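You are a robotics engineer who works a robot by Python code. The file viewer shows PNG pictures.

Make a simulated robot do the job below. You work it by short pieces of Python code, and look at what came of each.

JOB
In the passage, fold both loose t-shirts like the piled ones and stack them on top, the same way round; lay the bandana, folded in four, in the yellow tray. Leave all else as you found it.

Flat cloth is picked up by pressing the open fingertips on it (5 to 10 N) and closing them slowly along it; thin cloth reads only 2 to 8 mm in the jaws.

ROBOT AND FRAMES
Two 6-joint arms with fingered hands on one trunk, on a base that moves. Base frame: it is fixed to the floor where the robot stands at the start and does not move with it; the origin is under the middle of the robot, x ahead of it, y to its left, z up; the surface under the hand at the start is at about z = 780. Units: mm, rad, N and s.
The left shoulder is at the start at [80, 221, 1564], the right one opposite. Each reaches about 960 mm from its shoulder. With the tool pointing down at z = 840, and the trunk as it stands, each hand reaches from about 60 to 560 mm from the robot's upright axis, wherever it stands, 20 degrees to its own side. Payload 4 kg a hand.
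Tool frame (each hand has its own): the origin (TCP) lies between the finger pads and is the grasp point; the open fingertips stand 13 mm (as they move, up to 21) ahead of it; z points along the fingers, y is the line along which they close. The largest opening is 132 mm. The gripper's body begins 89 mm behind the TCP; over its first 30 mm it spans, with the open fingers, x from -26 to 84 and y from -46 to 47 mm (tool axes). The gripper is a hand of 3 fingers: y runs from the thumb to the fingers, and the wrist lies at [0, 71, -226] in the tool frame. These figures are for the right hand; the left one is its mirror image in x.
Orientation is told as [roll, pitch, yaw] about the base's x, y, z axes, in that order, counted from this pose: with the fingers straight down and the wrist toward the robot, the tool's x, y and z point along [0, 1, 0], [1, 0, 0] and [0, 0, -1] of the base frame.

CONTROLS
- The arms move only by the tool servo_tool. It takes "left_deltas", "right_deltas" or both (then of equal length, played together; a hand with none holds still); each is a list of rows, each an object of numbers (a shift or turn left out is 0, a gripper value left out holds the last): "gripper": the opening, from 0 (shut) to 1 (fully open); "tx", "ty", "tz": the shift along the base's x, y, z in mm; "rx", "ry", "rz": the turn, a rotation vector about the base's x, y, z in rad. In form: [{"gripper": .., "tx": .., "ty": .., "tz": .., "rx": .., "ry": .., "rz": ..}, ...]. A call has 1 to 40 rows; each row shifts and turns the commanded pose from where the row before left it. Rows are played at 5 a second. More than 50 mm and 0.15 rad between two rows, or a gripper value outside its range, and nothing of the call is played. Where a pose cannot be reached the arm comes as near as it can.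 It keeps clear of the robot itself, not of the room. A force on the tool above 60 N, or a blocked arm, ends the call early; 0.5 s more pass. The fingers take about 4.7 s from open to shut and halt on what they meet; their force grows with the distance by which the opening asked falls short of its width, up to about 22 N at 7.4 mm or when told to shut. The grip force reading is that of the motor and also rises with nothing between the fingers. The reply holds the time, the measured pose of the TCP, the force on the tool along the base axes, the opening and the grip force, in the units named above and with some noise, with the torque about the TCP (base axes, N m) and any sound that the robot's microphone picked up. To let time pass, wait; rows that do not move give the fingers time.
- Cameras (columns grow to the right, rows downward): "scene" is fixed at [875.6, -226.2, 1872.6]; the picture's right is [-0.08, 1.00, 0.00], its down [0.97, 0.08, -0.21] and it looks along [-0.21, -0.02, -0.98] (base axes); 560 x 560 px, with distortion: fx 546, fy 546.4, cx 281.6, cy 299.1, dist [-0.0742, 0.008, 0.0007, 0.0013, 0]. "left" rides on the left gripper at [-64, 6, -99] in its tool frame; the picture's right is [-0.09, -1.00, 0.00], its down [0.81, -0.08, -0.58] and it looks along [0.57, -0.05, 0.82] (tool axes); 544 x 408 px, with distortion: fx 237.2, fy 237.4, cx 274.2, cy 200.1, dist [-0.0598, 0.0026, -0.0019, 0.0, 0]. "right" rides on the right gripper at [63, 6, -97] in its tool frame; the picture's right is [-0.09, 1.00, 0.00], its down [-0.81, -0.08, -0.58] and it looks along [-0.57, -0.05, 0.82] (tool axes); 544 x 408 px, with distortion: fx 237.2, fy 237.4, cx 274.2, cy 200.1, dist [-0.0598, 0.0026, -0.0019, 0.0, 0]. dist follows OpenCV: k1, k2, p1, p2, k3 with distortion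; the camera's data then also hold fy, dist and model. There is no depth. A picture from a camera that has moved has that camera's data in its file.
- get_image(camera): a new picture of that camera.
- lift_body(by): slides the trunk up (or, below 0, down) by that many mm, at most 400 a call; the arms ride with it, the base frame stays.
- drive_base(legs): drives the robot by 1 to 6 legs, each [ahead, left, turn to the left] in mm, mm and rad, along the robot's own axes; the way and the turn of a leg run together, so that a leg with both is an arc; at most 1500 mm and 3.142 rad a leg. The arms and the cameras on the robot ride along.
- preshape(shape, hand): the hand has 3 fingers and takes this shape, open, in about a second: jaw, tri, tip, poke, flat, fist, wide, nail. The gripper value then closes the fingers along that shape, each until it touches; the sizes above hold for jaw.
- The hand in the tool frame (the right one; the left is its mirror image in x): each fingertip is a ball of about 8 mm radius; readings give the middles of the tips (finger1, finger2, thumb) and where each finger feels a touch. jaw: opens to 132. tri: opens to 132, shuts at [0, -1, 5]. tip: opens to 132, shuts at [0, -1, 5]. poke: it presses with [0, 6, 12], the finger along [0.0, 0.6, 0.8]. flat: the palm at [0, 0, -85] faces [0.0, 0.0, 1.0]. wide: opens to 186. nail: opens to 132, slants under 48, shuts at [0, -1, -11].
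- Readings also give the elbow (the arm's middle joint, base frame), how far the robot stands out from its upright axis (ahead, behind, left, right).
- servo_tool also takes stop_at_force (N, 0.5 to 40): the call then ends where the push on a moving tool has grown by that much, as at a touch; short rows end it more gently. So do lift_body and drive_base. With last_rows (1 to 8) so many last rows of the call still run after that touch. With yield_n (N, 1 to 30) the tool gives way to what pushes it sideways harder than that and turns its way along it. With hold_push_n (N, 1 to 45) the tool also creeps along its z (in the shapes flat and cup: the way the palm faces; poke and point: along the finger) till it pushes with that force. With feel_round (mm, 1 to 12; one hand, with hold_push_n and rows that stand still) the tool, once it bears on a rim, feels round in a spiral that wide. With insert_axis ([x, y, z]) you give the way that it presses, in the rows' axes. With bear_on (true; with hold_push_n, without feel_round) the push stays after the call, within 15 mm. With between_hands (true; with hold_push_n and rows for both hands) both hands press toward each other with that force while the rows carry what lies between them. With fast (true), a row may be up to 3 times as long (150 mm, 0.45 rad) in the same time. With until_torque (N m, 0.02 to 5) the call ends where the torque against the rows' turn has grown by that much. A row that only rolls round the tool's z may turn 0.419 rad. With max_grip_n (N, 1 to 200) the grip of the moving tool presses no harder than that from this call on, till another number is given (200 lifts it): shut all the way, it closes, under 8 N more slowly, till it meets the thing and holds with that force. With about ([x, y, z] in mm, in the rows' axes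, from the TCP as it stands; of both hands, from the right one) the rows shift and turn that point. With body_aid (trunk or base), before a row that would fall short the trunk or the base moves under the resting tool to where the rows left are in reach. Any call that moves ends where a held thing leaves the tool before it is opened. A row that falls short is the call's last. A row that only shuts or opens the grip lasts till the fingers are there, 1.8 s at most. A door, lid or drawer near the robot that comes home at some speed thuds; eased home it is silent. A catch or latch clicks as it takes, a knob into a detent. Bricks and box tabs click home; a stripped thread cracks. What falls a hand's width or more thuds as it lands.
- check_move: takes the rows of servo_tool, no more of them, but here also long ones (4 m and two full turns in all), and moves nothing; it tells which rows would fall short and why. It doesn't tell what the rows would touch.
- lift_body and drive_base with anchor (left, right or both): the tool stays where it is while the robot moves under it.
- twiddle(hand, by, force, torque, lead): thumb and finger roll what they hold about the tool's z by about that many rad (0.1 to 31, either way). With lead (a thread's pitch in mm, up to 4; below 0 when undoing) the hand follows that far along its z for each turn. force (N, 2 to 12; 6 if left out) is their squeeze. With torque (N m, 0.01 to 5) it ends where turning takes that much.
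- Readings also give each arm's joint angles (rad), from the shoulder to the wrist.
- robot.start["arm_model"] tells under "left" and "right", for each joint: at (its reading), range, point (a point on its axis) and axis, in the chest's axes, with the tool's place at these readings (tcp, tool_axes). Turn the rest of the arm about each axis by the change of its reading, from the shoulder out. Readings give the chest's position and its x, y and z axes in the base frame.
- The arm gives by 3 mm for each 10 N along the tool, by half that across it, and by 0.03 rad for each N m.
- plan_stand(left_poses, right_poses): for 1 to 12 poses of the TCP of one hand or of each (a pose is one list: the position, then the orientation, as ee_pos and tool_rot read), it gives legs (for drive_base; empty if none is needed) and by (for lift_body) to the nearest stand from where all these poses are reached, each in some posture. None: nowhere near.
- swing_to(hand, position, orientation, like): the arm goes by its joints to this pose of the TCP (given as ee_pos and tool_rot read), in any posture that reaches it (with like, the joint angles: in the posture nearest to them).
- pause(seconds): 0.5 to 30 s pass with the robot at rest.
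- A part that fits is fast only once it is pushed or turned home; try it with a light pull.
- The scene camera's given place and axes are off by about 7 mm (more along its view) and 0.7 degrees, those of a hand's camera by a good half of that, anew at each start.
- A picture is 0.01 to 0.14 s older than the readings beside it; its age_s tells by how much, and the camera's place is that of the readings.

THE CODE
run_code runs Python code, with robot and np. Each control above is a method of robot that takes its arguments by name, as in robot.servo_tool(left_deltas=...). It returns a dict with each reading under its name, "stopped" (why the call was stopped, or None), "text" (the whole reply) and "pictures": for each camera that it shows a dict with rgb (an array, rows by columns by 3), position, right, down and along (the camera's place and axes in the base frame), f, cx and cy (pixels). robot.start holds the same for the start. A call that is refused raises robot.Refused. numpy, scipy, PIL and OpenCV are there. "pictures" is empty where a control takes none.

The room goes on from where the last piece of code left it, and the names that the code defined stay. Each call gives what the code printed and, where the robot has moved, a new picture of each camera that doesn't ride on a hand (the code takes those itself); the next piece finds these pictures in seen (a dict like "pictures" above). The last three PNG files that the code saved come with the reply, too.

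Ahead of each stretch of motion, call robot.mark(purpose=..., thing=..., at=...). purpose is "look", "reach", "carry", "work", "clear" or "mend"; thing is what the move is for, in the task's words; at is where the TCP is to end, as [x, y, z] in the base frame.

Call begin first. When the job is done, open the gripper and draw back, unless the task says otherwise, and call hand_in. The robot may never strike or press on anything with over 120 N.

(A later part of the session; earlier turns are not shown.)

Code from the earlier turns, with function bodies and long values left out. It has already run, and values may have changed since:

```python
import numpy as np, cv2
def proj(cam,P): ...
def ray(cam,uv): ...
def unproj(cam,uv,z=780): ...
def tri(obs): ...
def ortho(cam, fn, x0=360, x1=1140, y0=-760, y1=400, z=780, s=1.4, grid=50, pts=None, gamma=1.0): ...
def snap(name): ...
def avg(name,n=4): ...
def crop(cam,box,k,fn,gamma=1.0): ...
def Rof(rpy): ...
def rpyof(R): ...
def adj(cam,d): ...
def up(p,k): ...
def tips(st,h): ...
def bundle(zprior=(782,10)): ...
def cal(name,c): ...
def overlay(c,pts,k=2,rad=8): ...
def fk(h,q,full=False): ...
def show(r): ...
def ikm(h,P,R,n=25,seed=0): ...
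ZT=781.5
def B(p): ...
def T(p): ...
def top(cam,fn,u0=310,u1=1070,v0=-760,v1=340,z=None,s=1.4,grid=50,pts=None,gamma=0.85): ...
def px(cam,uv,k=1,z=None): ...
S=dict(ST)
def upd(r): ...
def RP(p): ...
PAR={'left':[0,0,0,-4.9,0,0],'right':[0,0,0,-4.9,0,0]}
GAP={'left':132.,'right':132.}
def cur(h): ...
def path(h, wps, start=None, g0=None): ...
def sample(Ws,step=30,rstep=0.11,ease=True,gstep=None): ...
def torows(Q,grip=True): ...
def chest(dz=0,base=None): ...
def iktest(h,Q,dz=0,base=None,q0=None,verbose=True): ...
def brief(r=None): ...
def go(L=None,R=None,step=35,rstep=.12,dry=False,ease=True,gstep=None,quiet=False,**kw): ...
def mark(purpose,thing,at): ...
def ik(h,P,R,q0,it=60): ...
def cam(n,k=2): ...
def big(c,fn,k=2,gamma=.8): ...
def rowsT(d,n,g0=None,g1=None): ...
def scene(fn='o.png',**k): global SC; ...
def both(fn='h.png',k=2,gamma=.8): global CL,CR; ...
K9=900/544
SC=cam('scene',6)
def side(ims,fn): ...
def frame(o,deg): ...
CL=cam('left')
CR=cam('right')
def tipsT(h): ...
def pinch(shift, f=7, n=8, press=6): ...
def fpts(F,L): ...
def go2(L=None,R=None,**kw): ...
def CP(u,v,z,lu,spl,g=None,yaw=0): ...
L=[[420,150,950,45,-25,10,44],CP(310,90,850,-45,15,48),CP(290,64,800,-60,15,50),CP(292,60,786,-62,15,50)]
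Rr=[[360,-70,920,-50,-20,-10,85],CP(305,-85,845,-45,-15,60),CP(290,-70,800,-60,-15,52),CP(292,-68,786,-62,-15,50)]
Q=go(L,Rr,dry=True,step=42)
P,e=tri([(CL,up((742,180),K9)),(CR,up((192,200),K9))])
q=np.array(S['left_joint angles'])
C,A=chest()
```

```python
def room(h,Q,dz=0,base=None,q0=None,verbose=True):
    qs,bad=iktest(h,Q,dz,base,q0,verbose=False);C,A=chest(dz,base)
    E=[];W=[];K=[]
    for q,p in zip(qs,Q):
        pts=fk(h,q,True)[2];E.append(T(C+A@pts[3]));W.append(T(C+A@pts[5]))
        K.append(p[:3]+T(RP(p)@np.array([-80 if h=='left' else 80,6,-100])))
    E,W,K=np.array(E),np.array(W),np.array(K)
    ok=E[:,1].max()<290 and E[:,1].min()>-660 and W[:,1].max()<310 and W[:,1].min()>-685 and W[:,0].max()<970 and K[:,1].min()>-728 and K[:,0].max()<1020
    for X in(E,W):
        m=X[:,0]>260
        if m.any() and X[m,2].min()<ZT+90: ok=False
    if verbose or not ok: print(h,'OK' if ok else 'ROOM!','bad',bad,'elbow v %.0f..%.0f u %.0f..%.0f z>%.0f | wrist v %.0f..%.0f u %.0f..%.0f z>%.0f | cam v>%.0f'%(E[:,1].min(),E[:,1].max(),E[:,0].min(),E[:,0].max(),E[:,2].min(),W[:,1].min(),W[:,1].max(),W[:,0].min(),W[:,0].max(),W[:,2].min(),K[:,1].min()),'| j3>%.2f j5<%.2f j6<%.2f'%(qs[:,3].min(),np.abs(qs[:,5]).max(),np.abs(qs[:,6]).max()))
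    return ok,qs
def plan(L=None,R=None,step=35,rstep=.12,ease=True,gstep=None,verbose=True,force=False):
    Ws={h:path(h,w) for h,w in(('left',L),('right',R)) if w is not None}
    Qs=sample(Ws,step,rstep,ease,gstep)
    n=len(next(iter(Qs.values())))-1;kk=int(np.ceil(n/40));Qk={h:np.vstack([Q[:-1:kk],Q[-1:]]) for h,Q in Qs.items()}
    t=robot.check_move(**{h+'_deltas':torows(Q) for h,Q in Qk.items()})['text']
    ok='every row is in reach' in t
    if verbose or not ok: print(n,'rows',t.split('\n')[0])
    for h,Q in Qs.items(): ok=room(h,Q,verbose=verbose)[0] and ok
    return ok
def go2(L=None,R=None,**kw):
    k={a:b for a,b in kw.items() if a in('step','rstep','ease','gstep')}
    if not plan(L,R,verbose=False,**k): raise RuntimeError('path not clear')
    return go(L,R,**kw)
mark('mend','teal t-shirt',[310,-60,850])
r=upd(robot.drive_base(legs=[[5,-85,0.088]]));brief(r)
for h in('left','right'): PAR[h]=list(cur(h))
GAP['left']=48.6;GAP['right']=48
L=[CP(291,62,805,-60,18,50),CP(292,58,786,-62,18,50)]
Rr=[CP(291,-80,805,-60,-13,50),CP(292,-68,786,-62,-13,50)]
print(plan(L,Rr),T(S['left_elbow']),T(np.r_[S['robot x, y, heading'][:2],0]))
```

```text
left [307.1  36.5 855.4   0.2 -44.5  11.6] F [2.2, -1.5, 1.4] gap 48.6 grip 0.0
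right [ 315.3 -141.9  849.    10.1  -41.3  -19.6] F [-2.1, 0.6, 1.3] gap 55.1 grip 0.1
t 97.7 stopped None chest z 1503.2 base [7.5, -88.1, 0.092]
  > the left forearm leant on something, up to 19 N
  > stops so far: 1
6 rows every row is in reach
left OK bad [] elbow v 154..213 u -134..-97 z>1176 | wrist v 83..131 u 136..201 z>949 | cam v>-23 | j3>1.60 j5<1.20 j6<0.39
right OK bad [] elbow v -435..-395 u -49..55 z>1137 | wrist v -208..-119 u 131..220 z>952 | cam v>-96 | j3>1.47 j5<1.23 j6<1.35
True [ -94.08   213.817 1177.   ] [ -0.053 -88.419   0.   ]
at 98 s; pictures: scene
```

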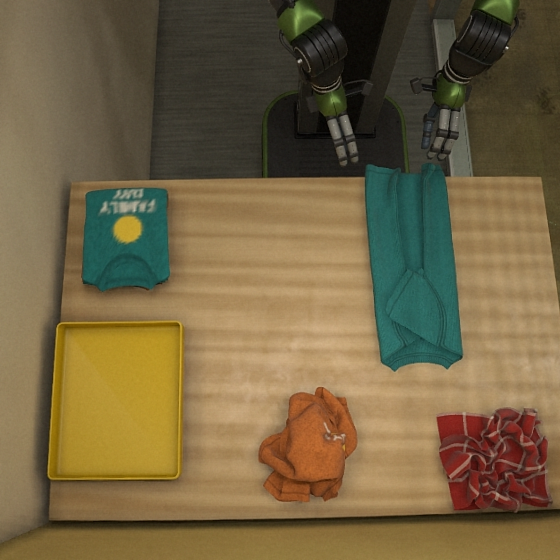

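```python
mark('reach','teal t-shirt',[323,-4,783])
r=go2(L,Rr,step=30)
both(gamma=.65)
print(tipsT('left').round(1),tipsT('right').round(1))
```

```text
left [292.6  57.8 785.7 -10.8 -59.6  21.8] F [3.2, -1.5, 2.0] gap 48.6 grip 0.0
right [292.3 -69.  785.4   7.8 -60.6 -16. ] F [-3.0, 2.1, 1.8] gap 49.3 grip 0.0
t 100.0 stopped None chest z 1503.2 base [7.5, -88.1, 0.092]
  > left joints allow a turn about the tool's z of: [2.443, -0.175]
  > right joints allow a turn about the tool's z of: [0.698, -5.061]
  > stops so far: 1
[[309.   45.  813.5]
 [315.7  67.4 810.2]
 [280.5  56.3 754.1]] [[310.1 -56.2 813.9]
 [314.4 -79.7 810.7]
 [279.3 -68.7 753.5]]
at 100 s; pictures: scene, h.png
```

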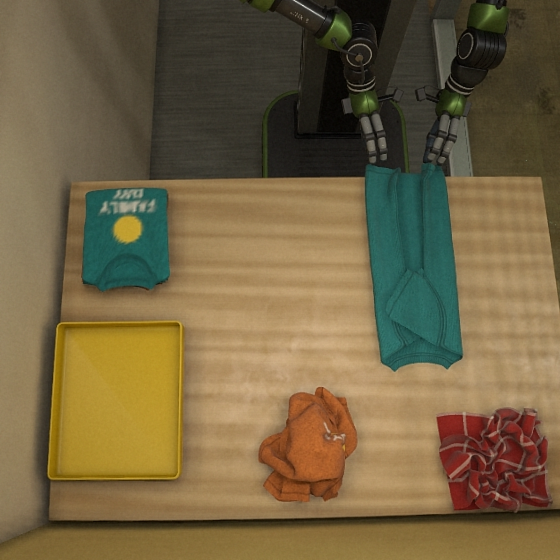

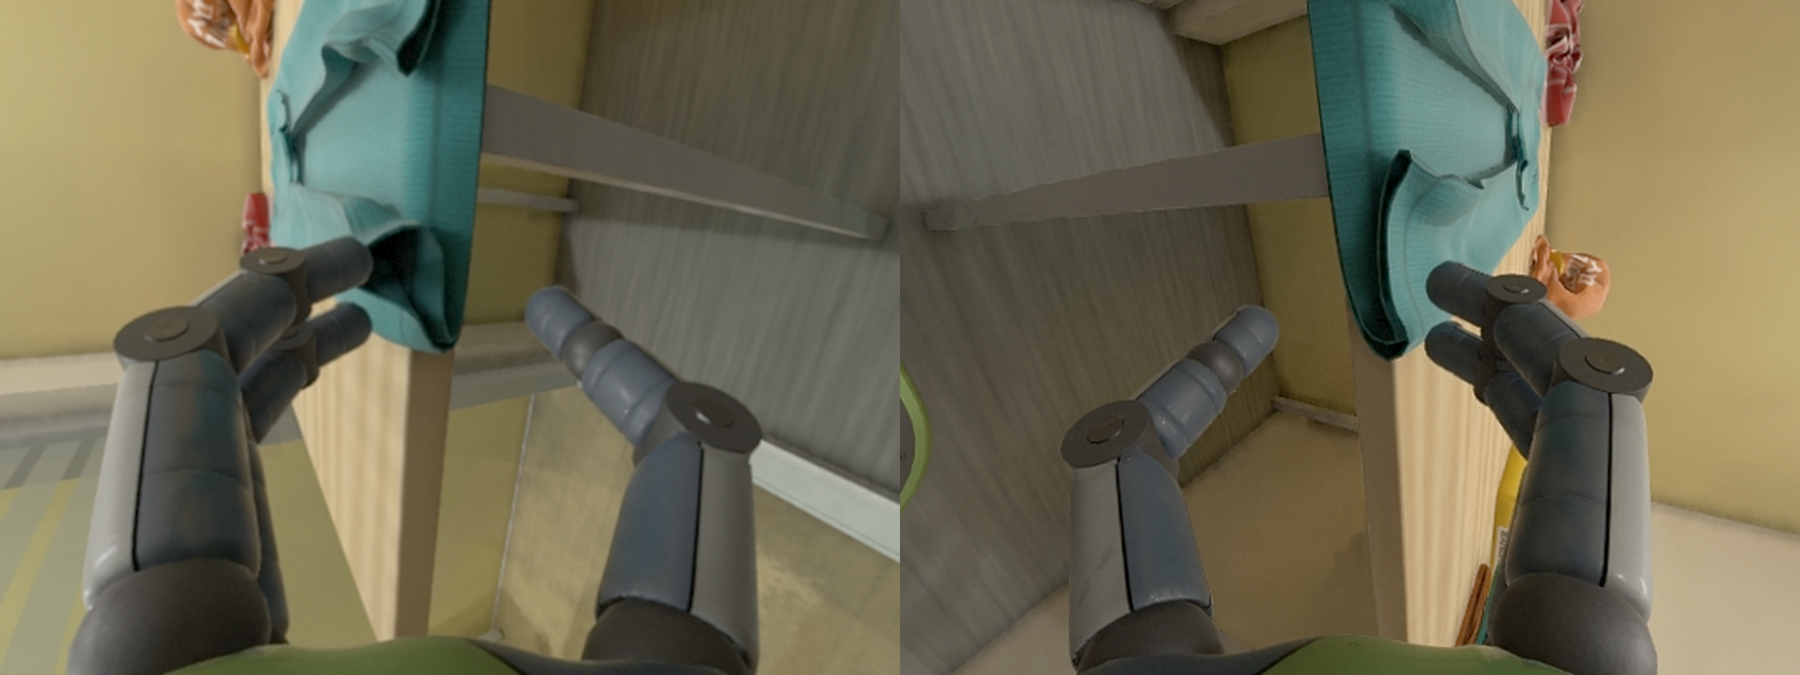

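```python
L=[CP(305,56,780,-62,18,50),CP(327,55,780,-62,18,48),CP(327,55,786,-62,18,0)]
Rr=[CP(305,-67,780,-62,-13,50),CP(327,-66,780,-62,-13,48),CP(327,-66,786,-62,-13,0)]
r=go2(L,Rr,step=15)
r=upd(robot.pause(seconds=.5));brief()
both(gamma=.65)
scene(u0=250,u1=840,v0=-350,v1=340,s=2)
```

```text
left [327.   54.8 785.8 -10.8 -59.6  21.8] F [2.7, -2.6, 3.7] gap 12.9 grip 22.4
right [327.  -65.6 786.1   8.  -61.1 -16.1] F [-2.8, 1.9, 3.7] gap 10.9 grip 22.3
t 104.6 stopped None chest z 1503.3 base [7.5, -88.1, 0.092]
  > left_touch: [-, -, [5.0, -6.2, 10.3]]
  > left joints allow a turn about the tool's z of: [2.967, -0.349]
  > right joints allow a turn about the tool's z of: [0.873, -4.538]
  > stops so far: 1
left [326.9  54.8 786.1 -10.8 -59.7  21.8] F [2.3, -2.5, 4.8] gap 11.2 grip 21.4
right [327.  -65.5 786.1   8.  -61.1 -16.1] F [-3.0, 1.8, 3.4] gap 10.9 grip 21.8
t 105.4 stopped None chest z 1503.3 base [7.5, -88.1, 0.092]
at 105 s; pictures: scene, h.png, o.png
```

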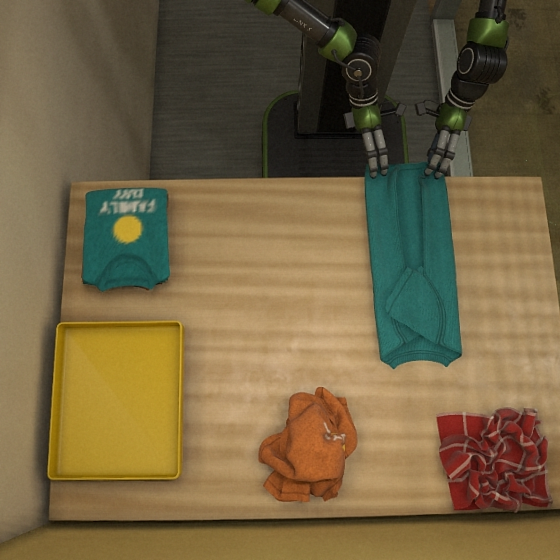

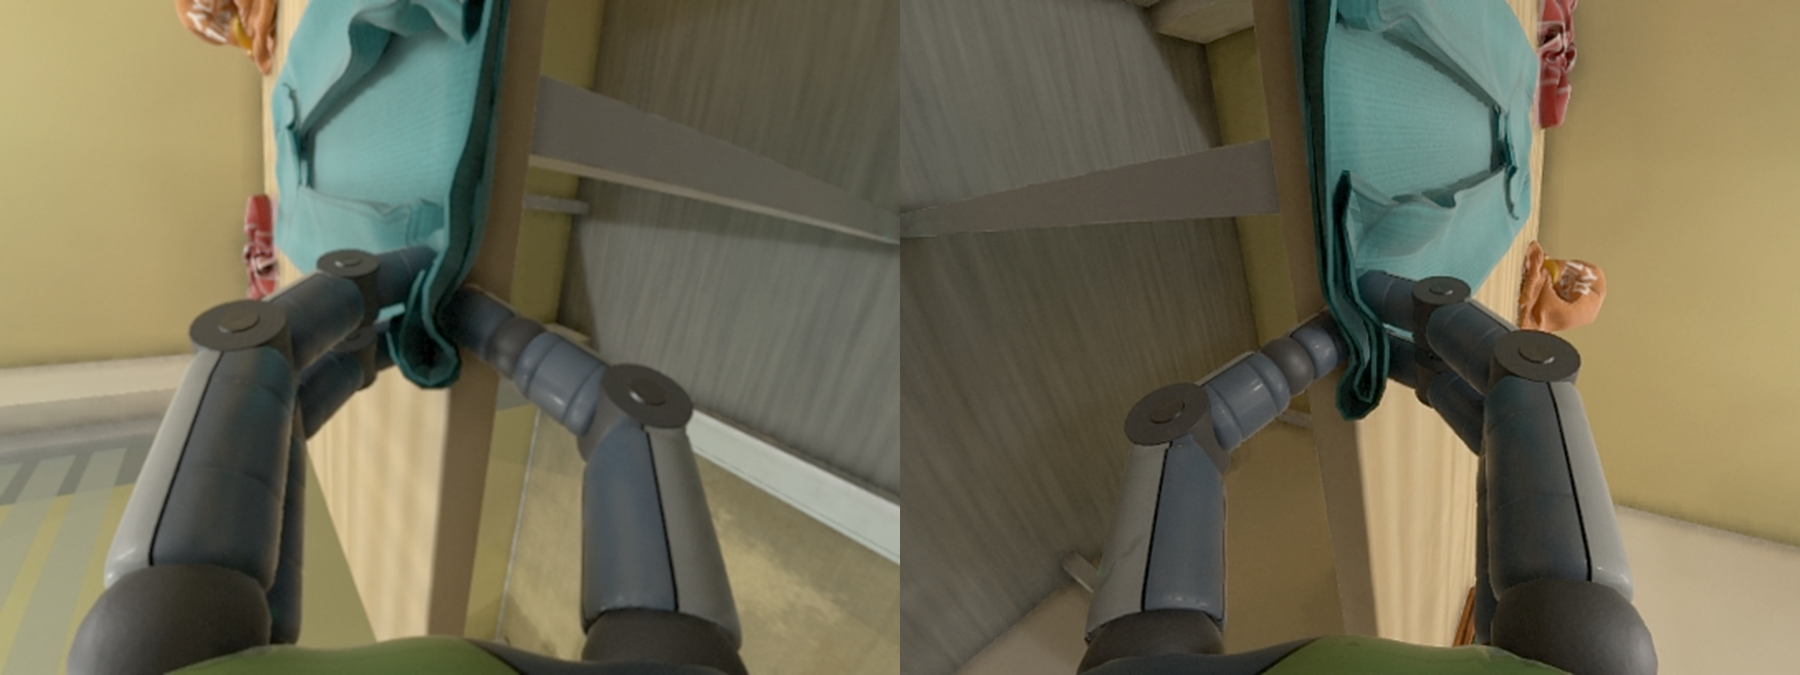

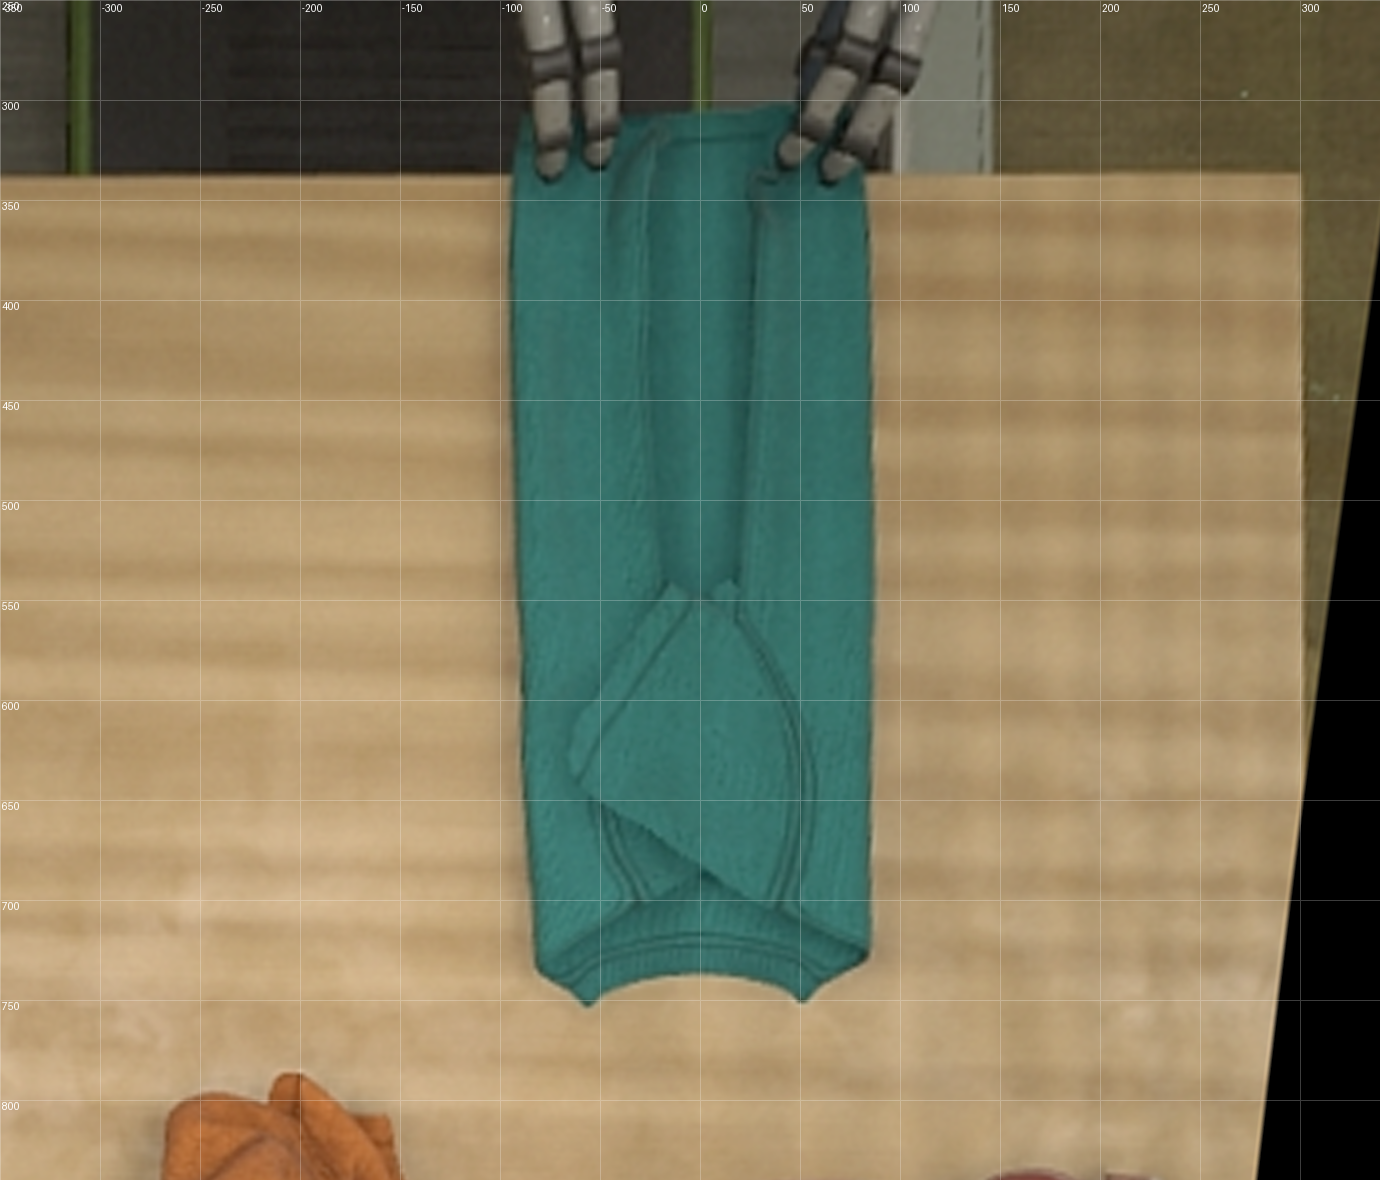

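```python
mark('work','teal t-shirt',[570,-4,810])
L=[CP(318,55,805,-60,18),CP(305,56,890,-45,17),CP(305,56,990,-35,16)]
Rr=[CP(318,-66,805,-60,-13),CP(305,-66,890,-45,-14),CP(305,-66,990,-35,-15)]
print(plan(L,Rr,step=25))
r=go2(L,Rr,step=25)
both(gamma=.7)
scene(u0=250,u1=840,v0=-350,v1=340,s=2)
```

```text
11 rows every row is in reach
left OK bad [] elbow v 155..159 u -128..-94 z>1167 | wrist v 118..125 u 168..239 z>949 | cam v>7 | j3>1.58 j5<1.87 j6<0.35
right OK bad [] elbow v -409..-378 u 12..46 z>1134 | wrist v -124..-117 u 164..238 z>951 | cam v>-15 | j3>1.44 j5<1.80 j6<1.17
True
left [304.9  56.1 988.9  -5.3 -34.   17.1] F [1.8, -2.8, 0.8] gap 9.9 grip 22.4
right [305.4 -66.2 989.8   4.8 -33.9 -15.6] F [-1.4, 1.9, 0.4] gap 10.2 grip 21.5
t 108.2 stopped None chest z 1503.2 base [7.5, -88.1, 0.092]
  > left joints allow a turn about the tool's z of: [3.491, -0.698]
  > right joints allow a turn about the tool's z of: [1.745, -0.524]
  > stops so far: 1
at 108 s; pictures: scene, h.png, o.png
```

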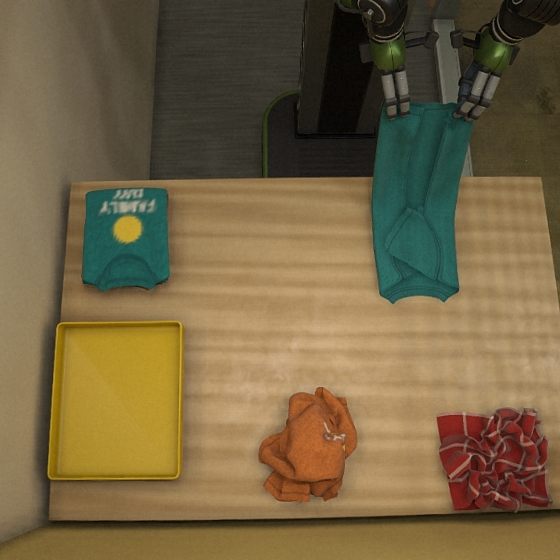

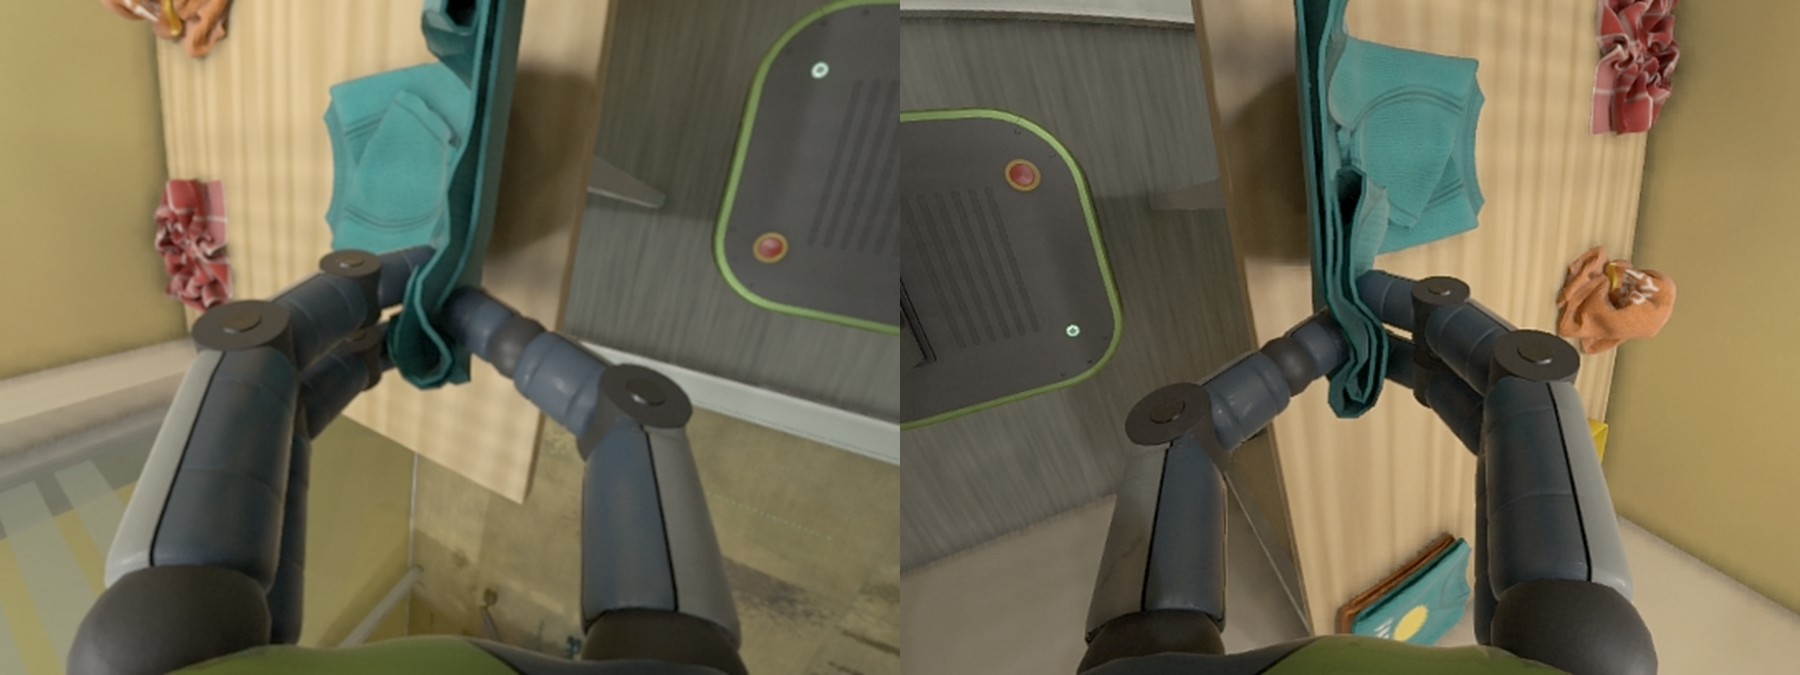

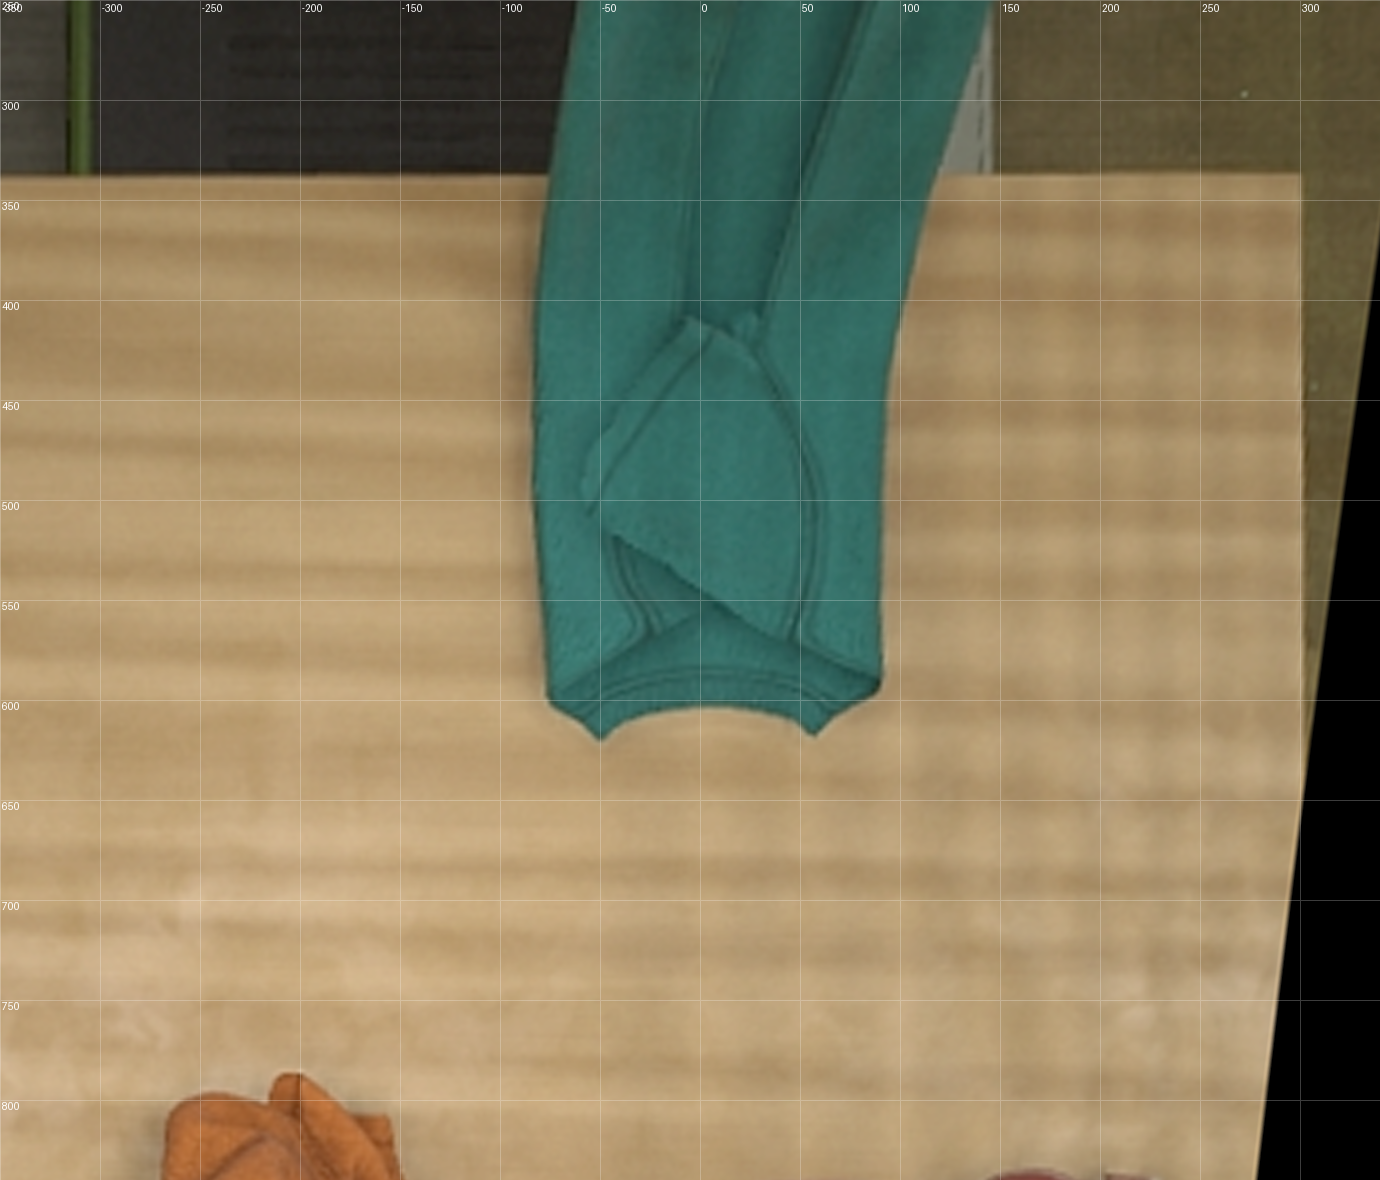

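```python
dv=11
L=[CP(395,58+4,983,-33,15),CP(475,56+dv,955,-29,14),CP(540,56+dv,893,-24,14),CP(572,56+dv,828,-18,14)]
Rr=[CP(395,-64+4,983,-33,-14),CP(475,-66+dv,955,-29,-14),CP(540,-66+dv,893,-24,-14),CP(572,-66+dv,828,-18,-14)]
print(plan(L+[CP(580,67,815,-15,14),CP(625,67,818,-24,14)],Rr+[CP(580,-55,815,-15,-14),CP(625,-55,818,-24,-14)],step=25))
r=go2(L,Rr,step=25)
both(gamma=.7)
scene(u0=250,u1=840,v0=-350,v1=340,s=2)
```

```text
18 rows left hand would fall short: row 6 (row 6: joint 5 at its end (1 is at the shoulder); short by 8.0 mm and 0.017 rad; another posture of the arm reaches the last pose; with body_aid the robot looks for a place from which the rows are in reach)
left OK bad [(5, 3, np.float64(0.01)), (6, 7, np.float64(0.03)), (7, 8, np.float64(0.03)), (8, 7, np.float64(0.03)), (9, 3, np.float64(0.01))] elbow v 130..155 u -102..292 z>1124 | wrist v 118..122 u 239..604 z>1045 | cam v>7 | j3>0.75 j5<2.01 j6<0.14
right OK bad [] elbow v -377..-203 u 18..354 z>1124 | wrist v -123..-110 u 239..604 z>1045 | cam v>-14 | j3>0.21 j5<1.92 j6<0.76
False
16 rows left hand would fall short: row 7 (row 7: joint 5 at its end (1 is at the shoulder); short by 24.0 mm and 0.035 rad; another posture of the arm reaches the last pose; with body_aid the robot looks for a place from which the rows are in reach)
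Traceback (most recent call last):
  File "code40", line 6, in <module>
    r=go2(L,Rr,step=25)
  File "code36", line 26, in go2
    if not plan(L,R,verbose=False,**k): raise RuntimeError('path not clear')
                                        ^^^^^^^^^^^^^^^^^^^^^^^^^^^^^^^^^^^^
RuntimeError: path not clear
at 108 s; pictures: scene
```

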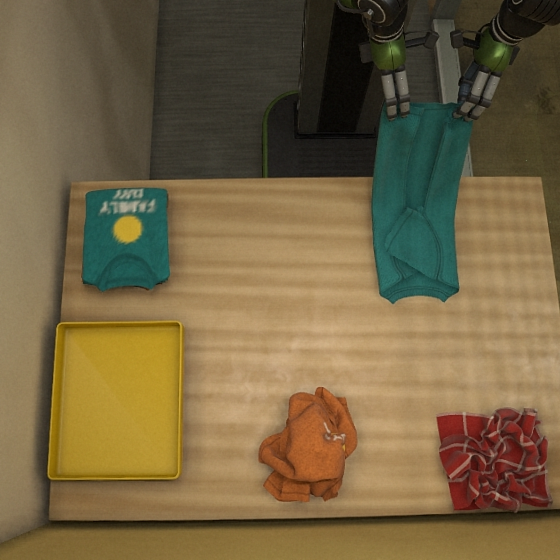

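```python
L=[CP(395,58+4,978,-39,15),CP(475,56+dv,950,-37,14),CP(540,56+dv,890,-29,14),CP(572,56+dv,828,-18,14)]
Rr=[CP(395,-64+4,978,-39,-14),CP(475,-66+dv,950,-37,-14),CP(540,-66+dv,890,-29,-14),CP(572,-66+dv,828,-18,-14)]
r=go2(L,Rr,step=25)
both(gamma=.7)
scene(u0=250,u1=840,v0=-350,v1=340,s=2)
```

```text
left [572.1  66.9 828.3  -2.2 -17.5  14.2] F [0.4, -1.9, 0.8] gap 9.9 grip 22.3
right [572.7 -55.1 827.9   2.2 -17.6 -14.6] F [-0.7, 1.4, 0.9] gap 10.2 grip 22.5
t 112.7 stopped None chest z 1503.3 base [7.6, -88.1, 0.092]
  > left joints allow a turn about the tool's z of: [2.793, -2.967]
  > right joints allow a turn about the tool's z of: [2.443, -3.142]
  > stops so far: 1
at 114 s; pictures: scene, h.png, o.png
```

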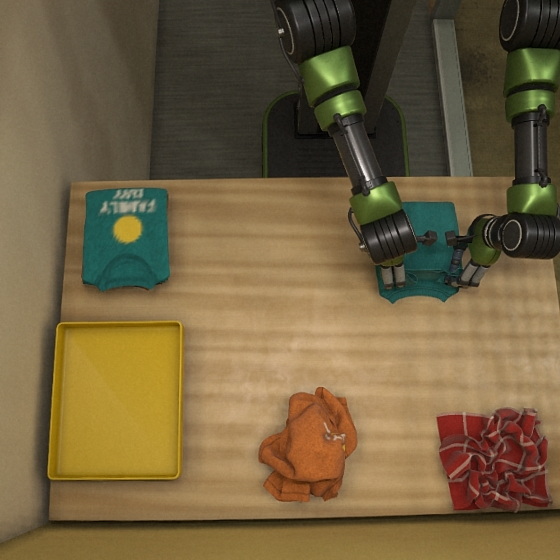

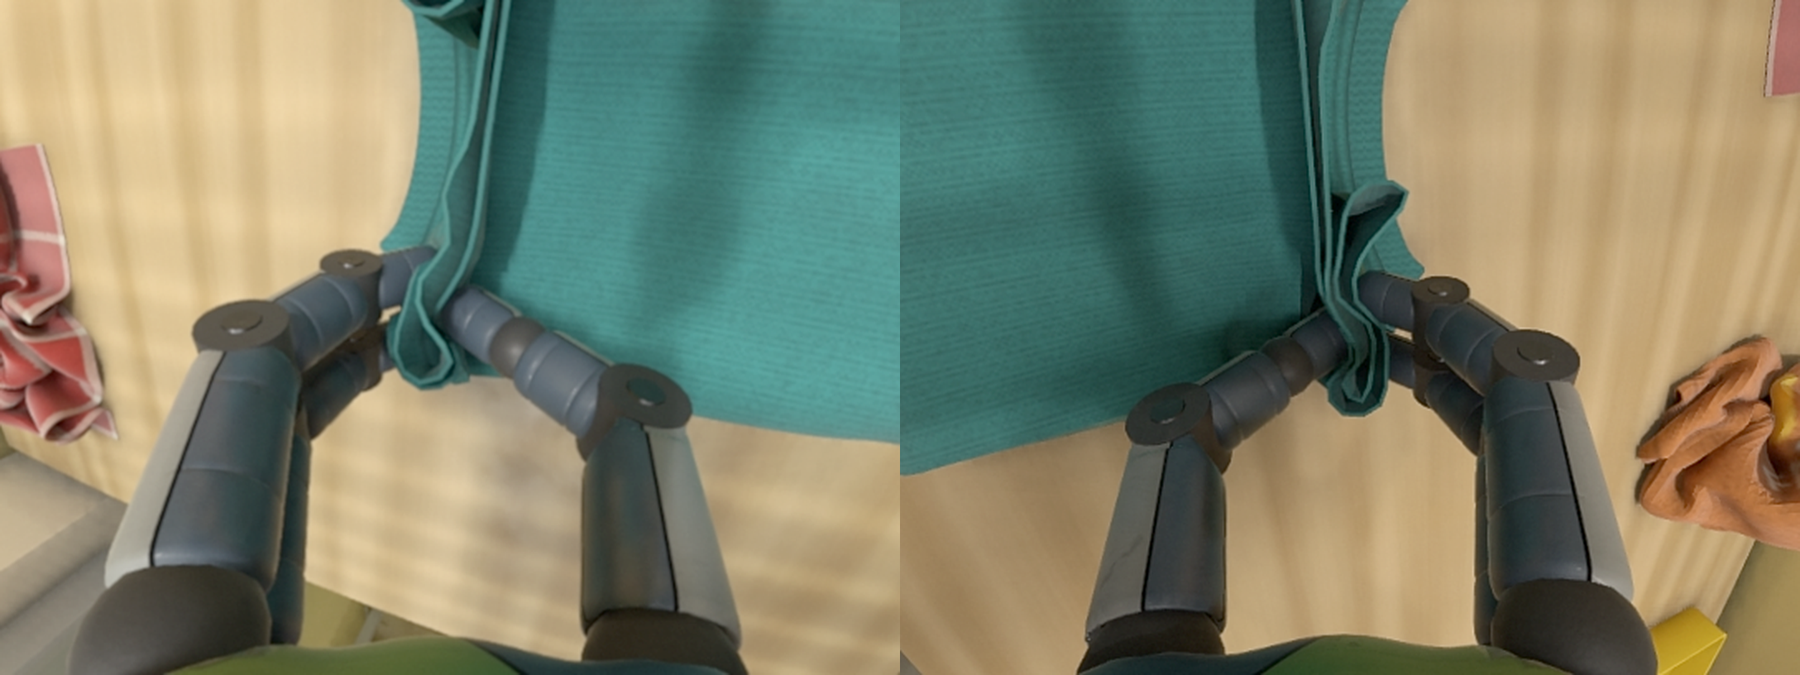

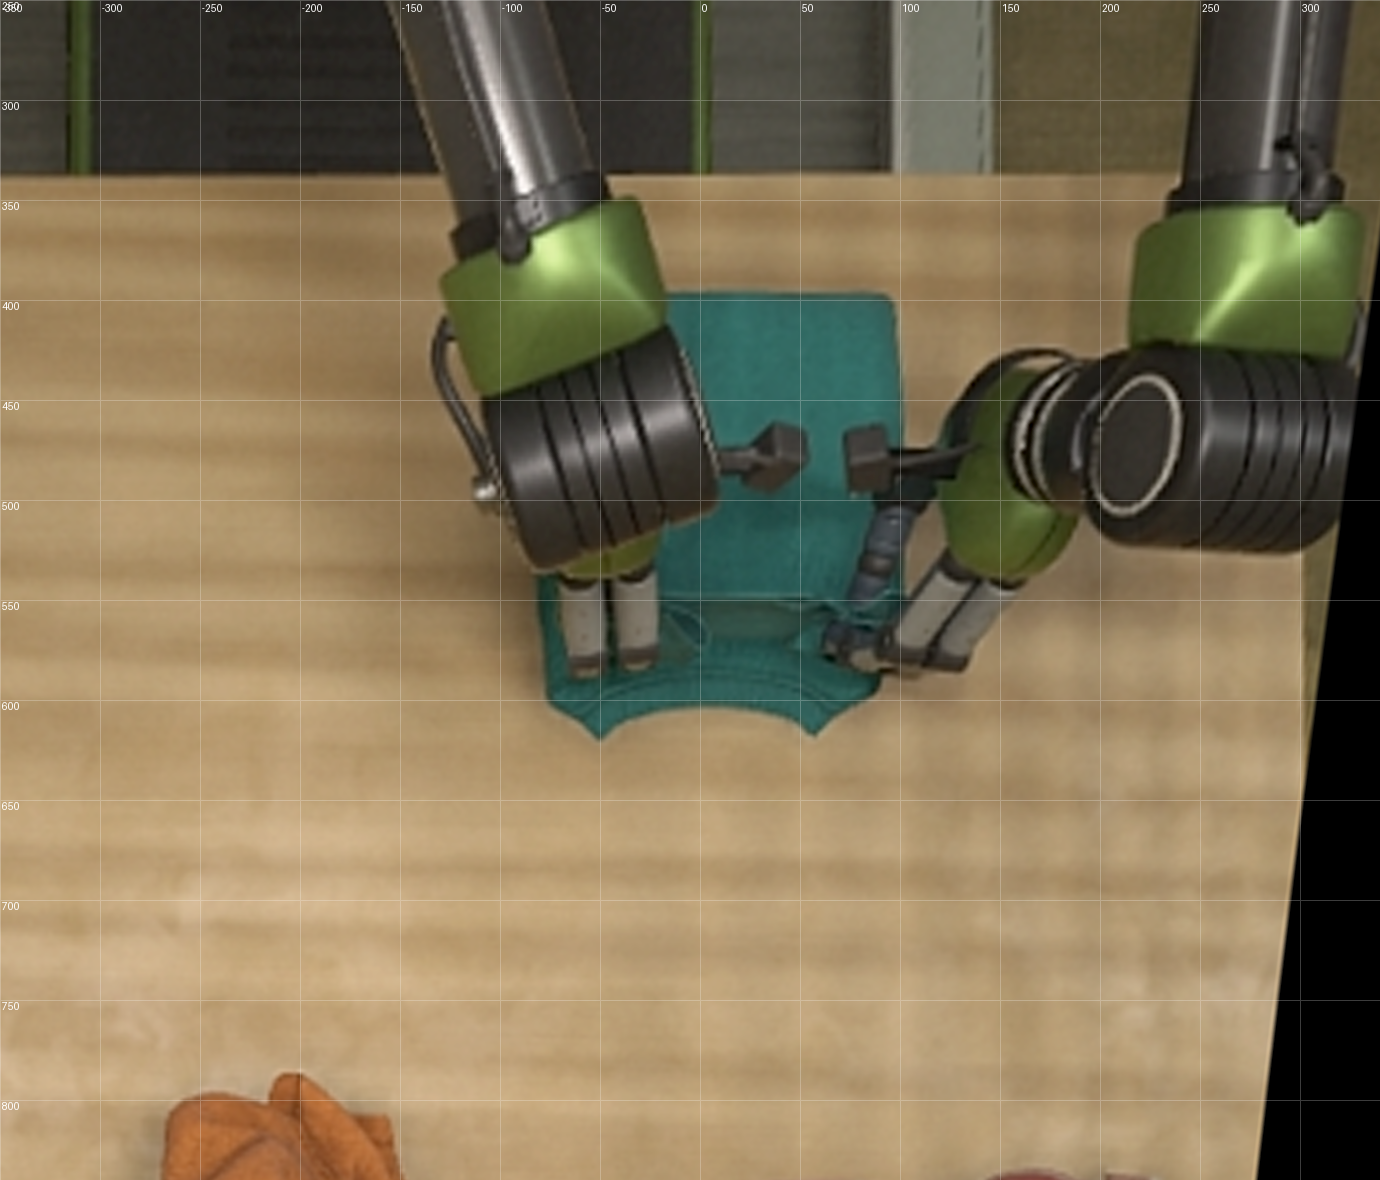

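```python
mark('clear','teal t-shirt',[615,5,822])
L=[CP(574,66,816,-15,14,2),CP(574,66,820,-15,14,28)]
Rr=[CP(574,-56,816,-15,-14,2),CP(574,-56,820,-15,-14,28)]
r=go2(L,Rr,step=12)
both(gamma=.7)
```

```text
left [574.7  65.7 819.7  -1.9 -14.8  14.3] F [-0.2, -0.9, 0.5] gap 27.2 grip 0.2
right [573.9 -55.8 819.7   1.9 -14.8 -14. ] F [-0.4, 0.0, 0.4] gap 27.2 grip 0.0
t 116.6 stopped None chest z 1503.3 base [7.6, -88.1, 0.092]
  > left joints allow a turn about the tool's z of: [2.793, -2.967]
  > right joints allow a turn about the tool's z of: [2.443, -3.142]
  > stops so far: 1
at 117 s; pictures: scene, h.png
```

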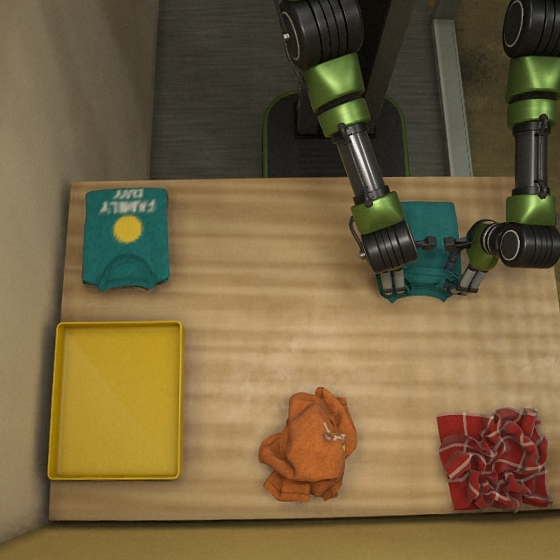

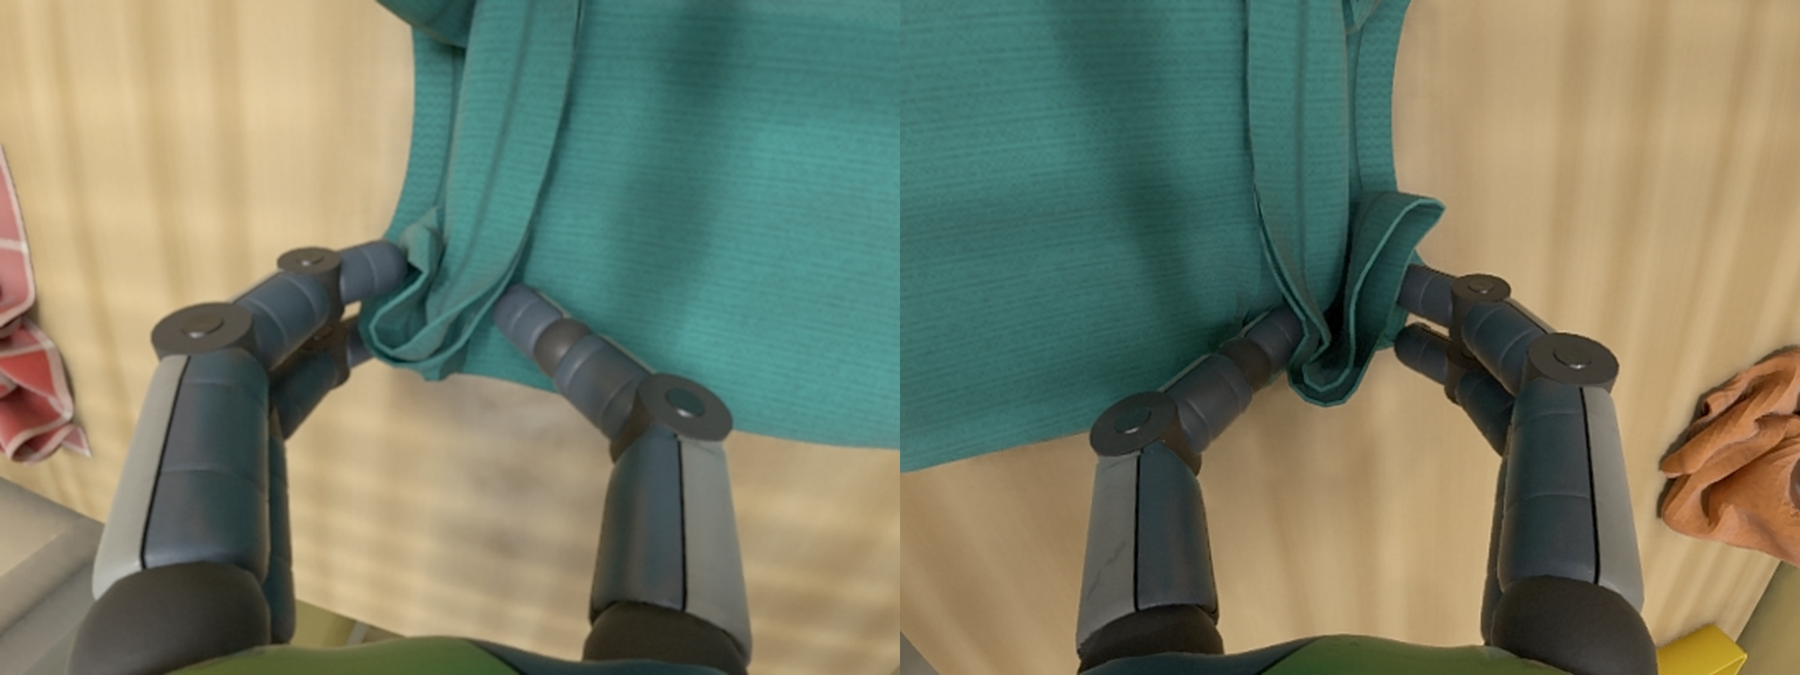

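```python
L=[CP(598,66,821,-19,14,30),CP(622,66,822.5,-24,14,32),CP(624,70,850,-27,14,34)]
Rr=[CP(598,-56,821,-19,-14,30),CP(622,-56,822.5,-24,-14,32),CP(624,-60,850,-27,-14,34)]
r=go2(L,Rr,step=12)
both(gamma=.7)
scene(u0=320,u1=700,v0=-200,v1=200,s=3)
```

```text
left [623.9  70.7 850.5  -3.4 -26.1  14.5] F [0.6, -1.4, 1.0] gap 32.6 grip 0.0
right [623.6 -60.3 850.3   3.2 -26.4 -14.4] F [-1.2, 0.6, 0.6] gap 32.6 grip 0.1
t 119.0 stopped None chest z 1503.3 base [7.6, -88.1, 0.092]
  > left joints allow a turn about the tool's z of: [2.793, -2.967]
  > right joints allow a turn about the tool's z of: [2.618, -3.316]
  > stops so far: 1
at 119 s; pictures: scene, h.png, o.png
```

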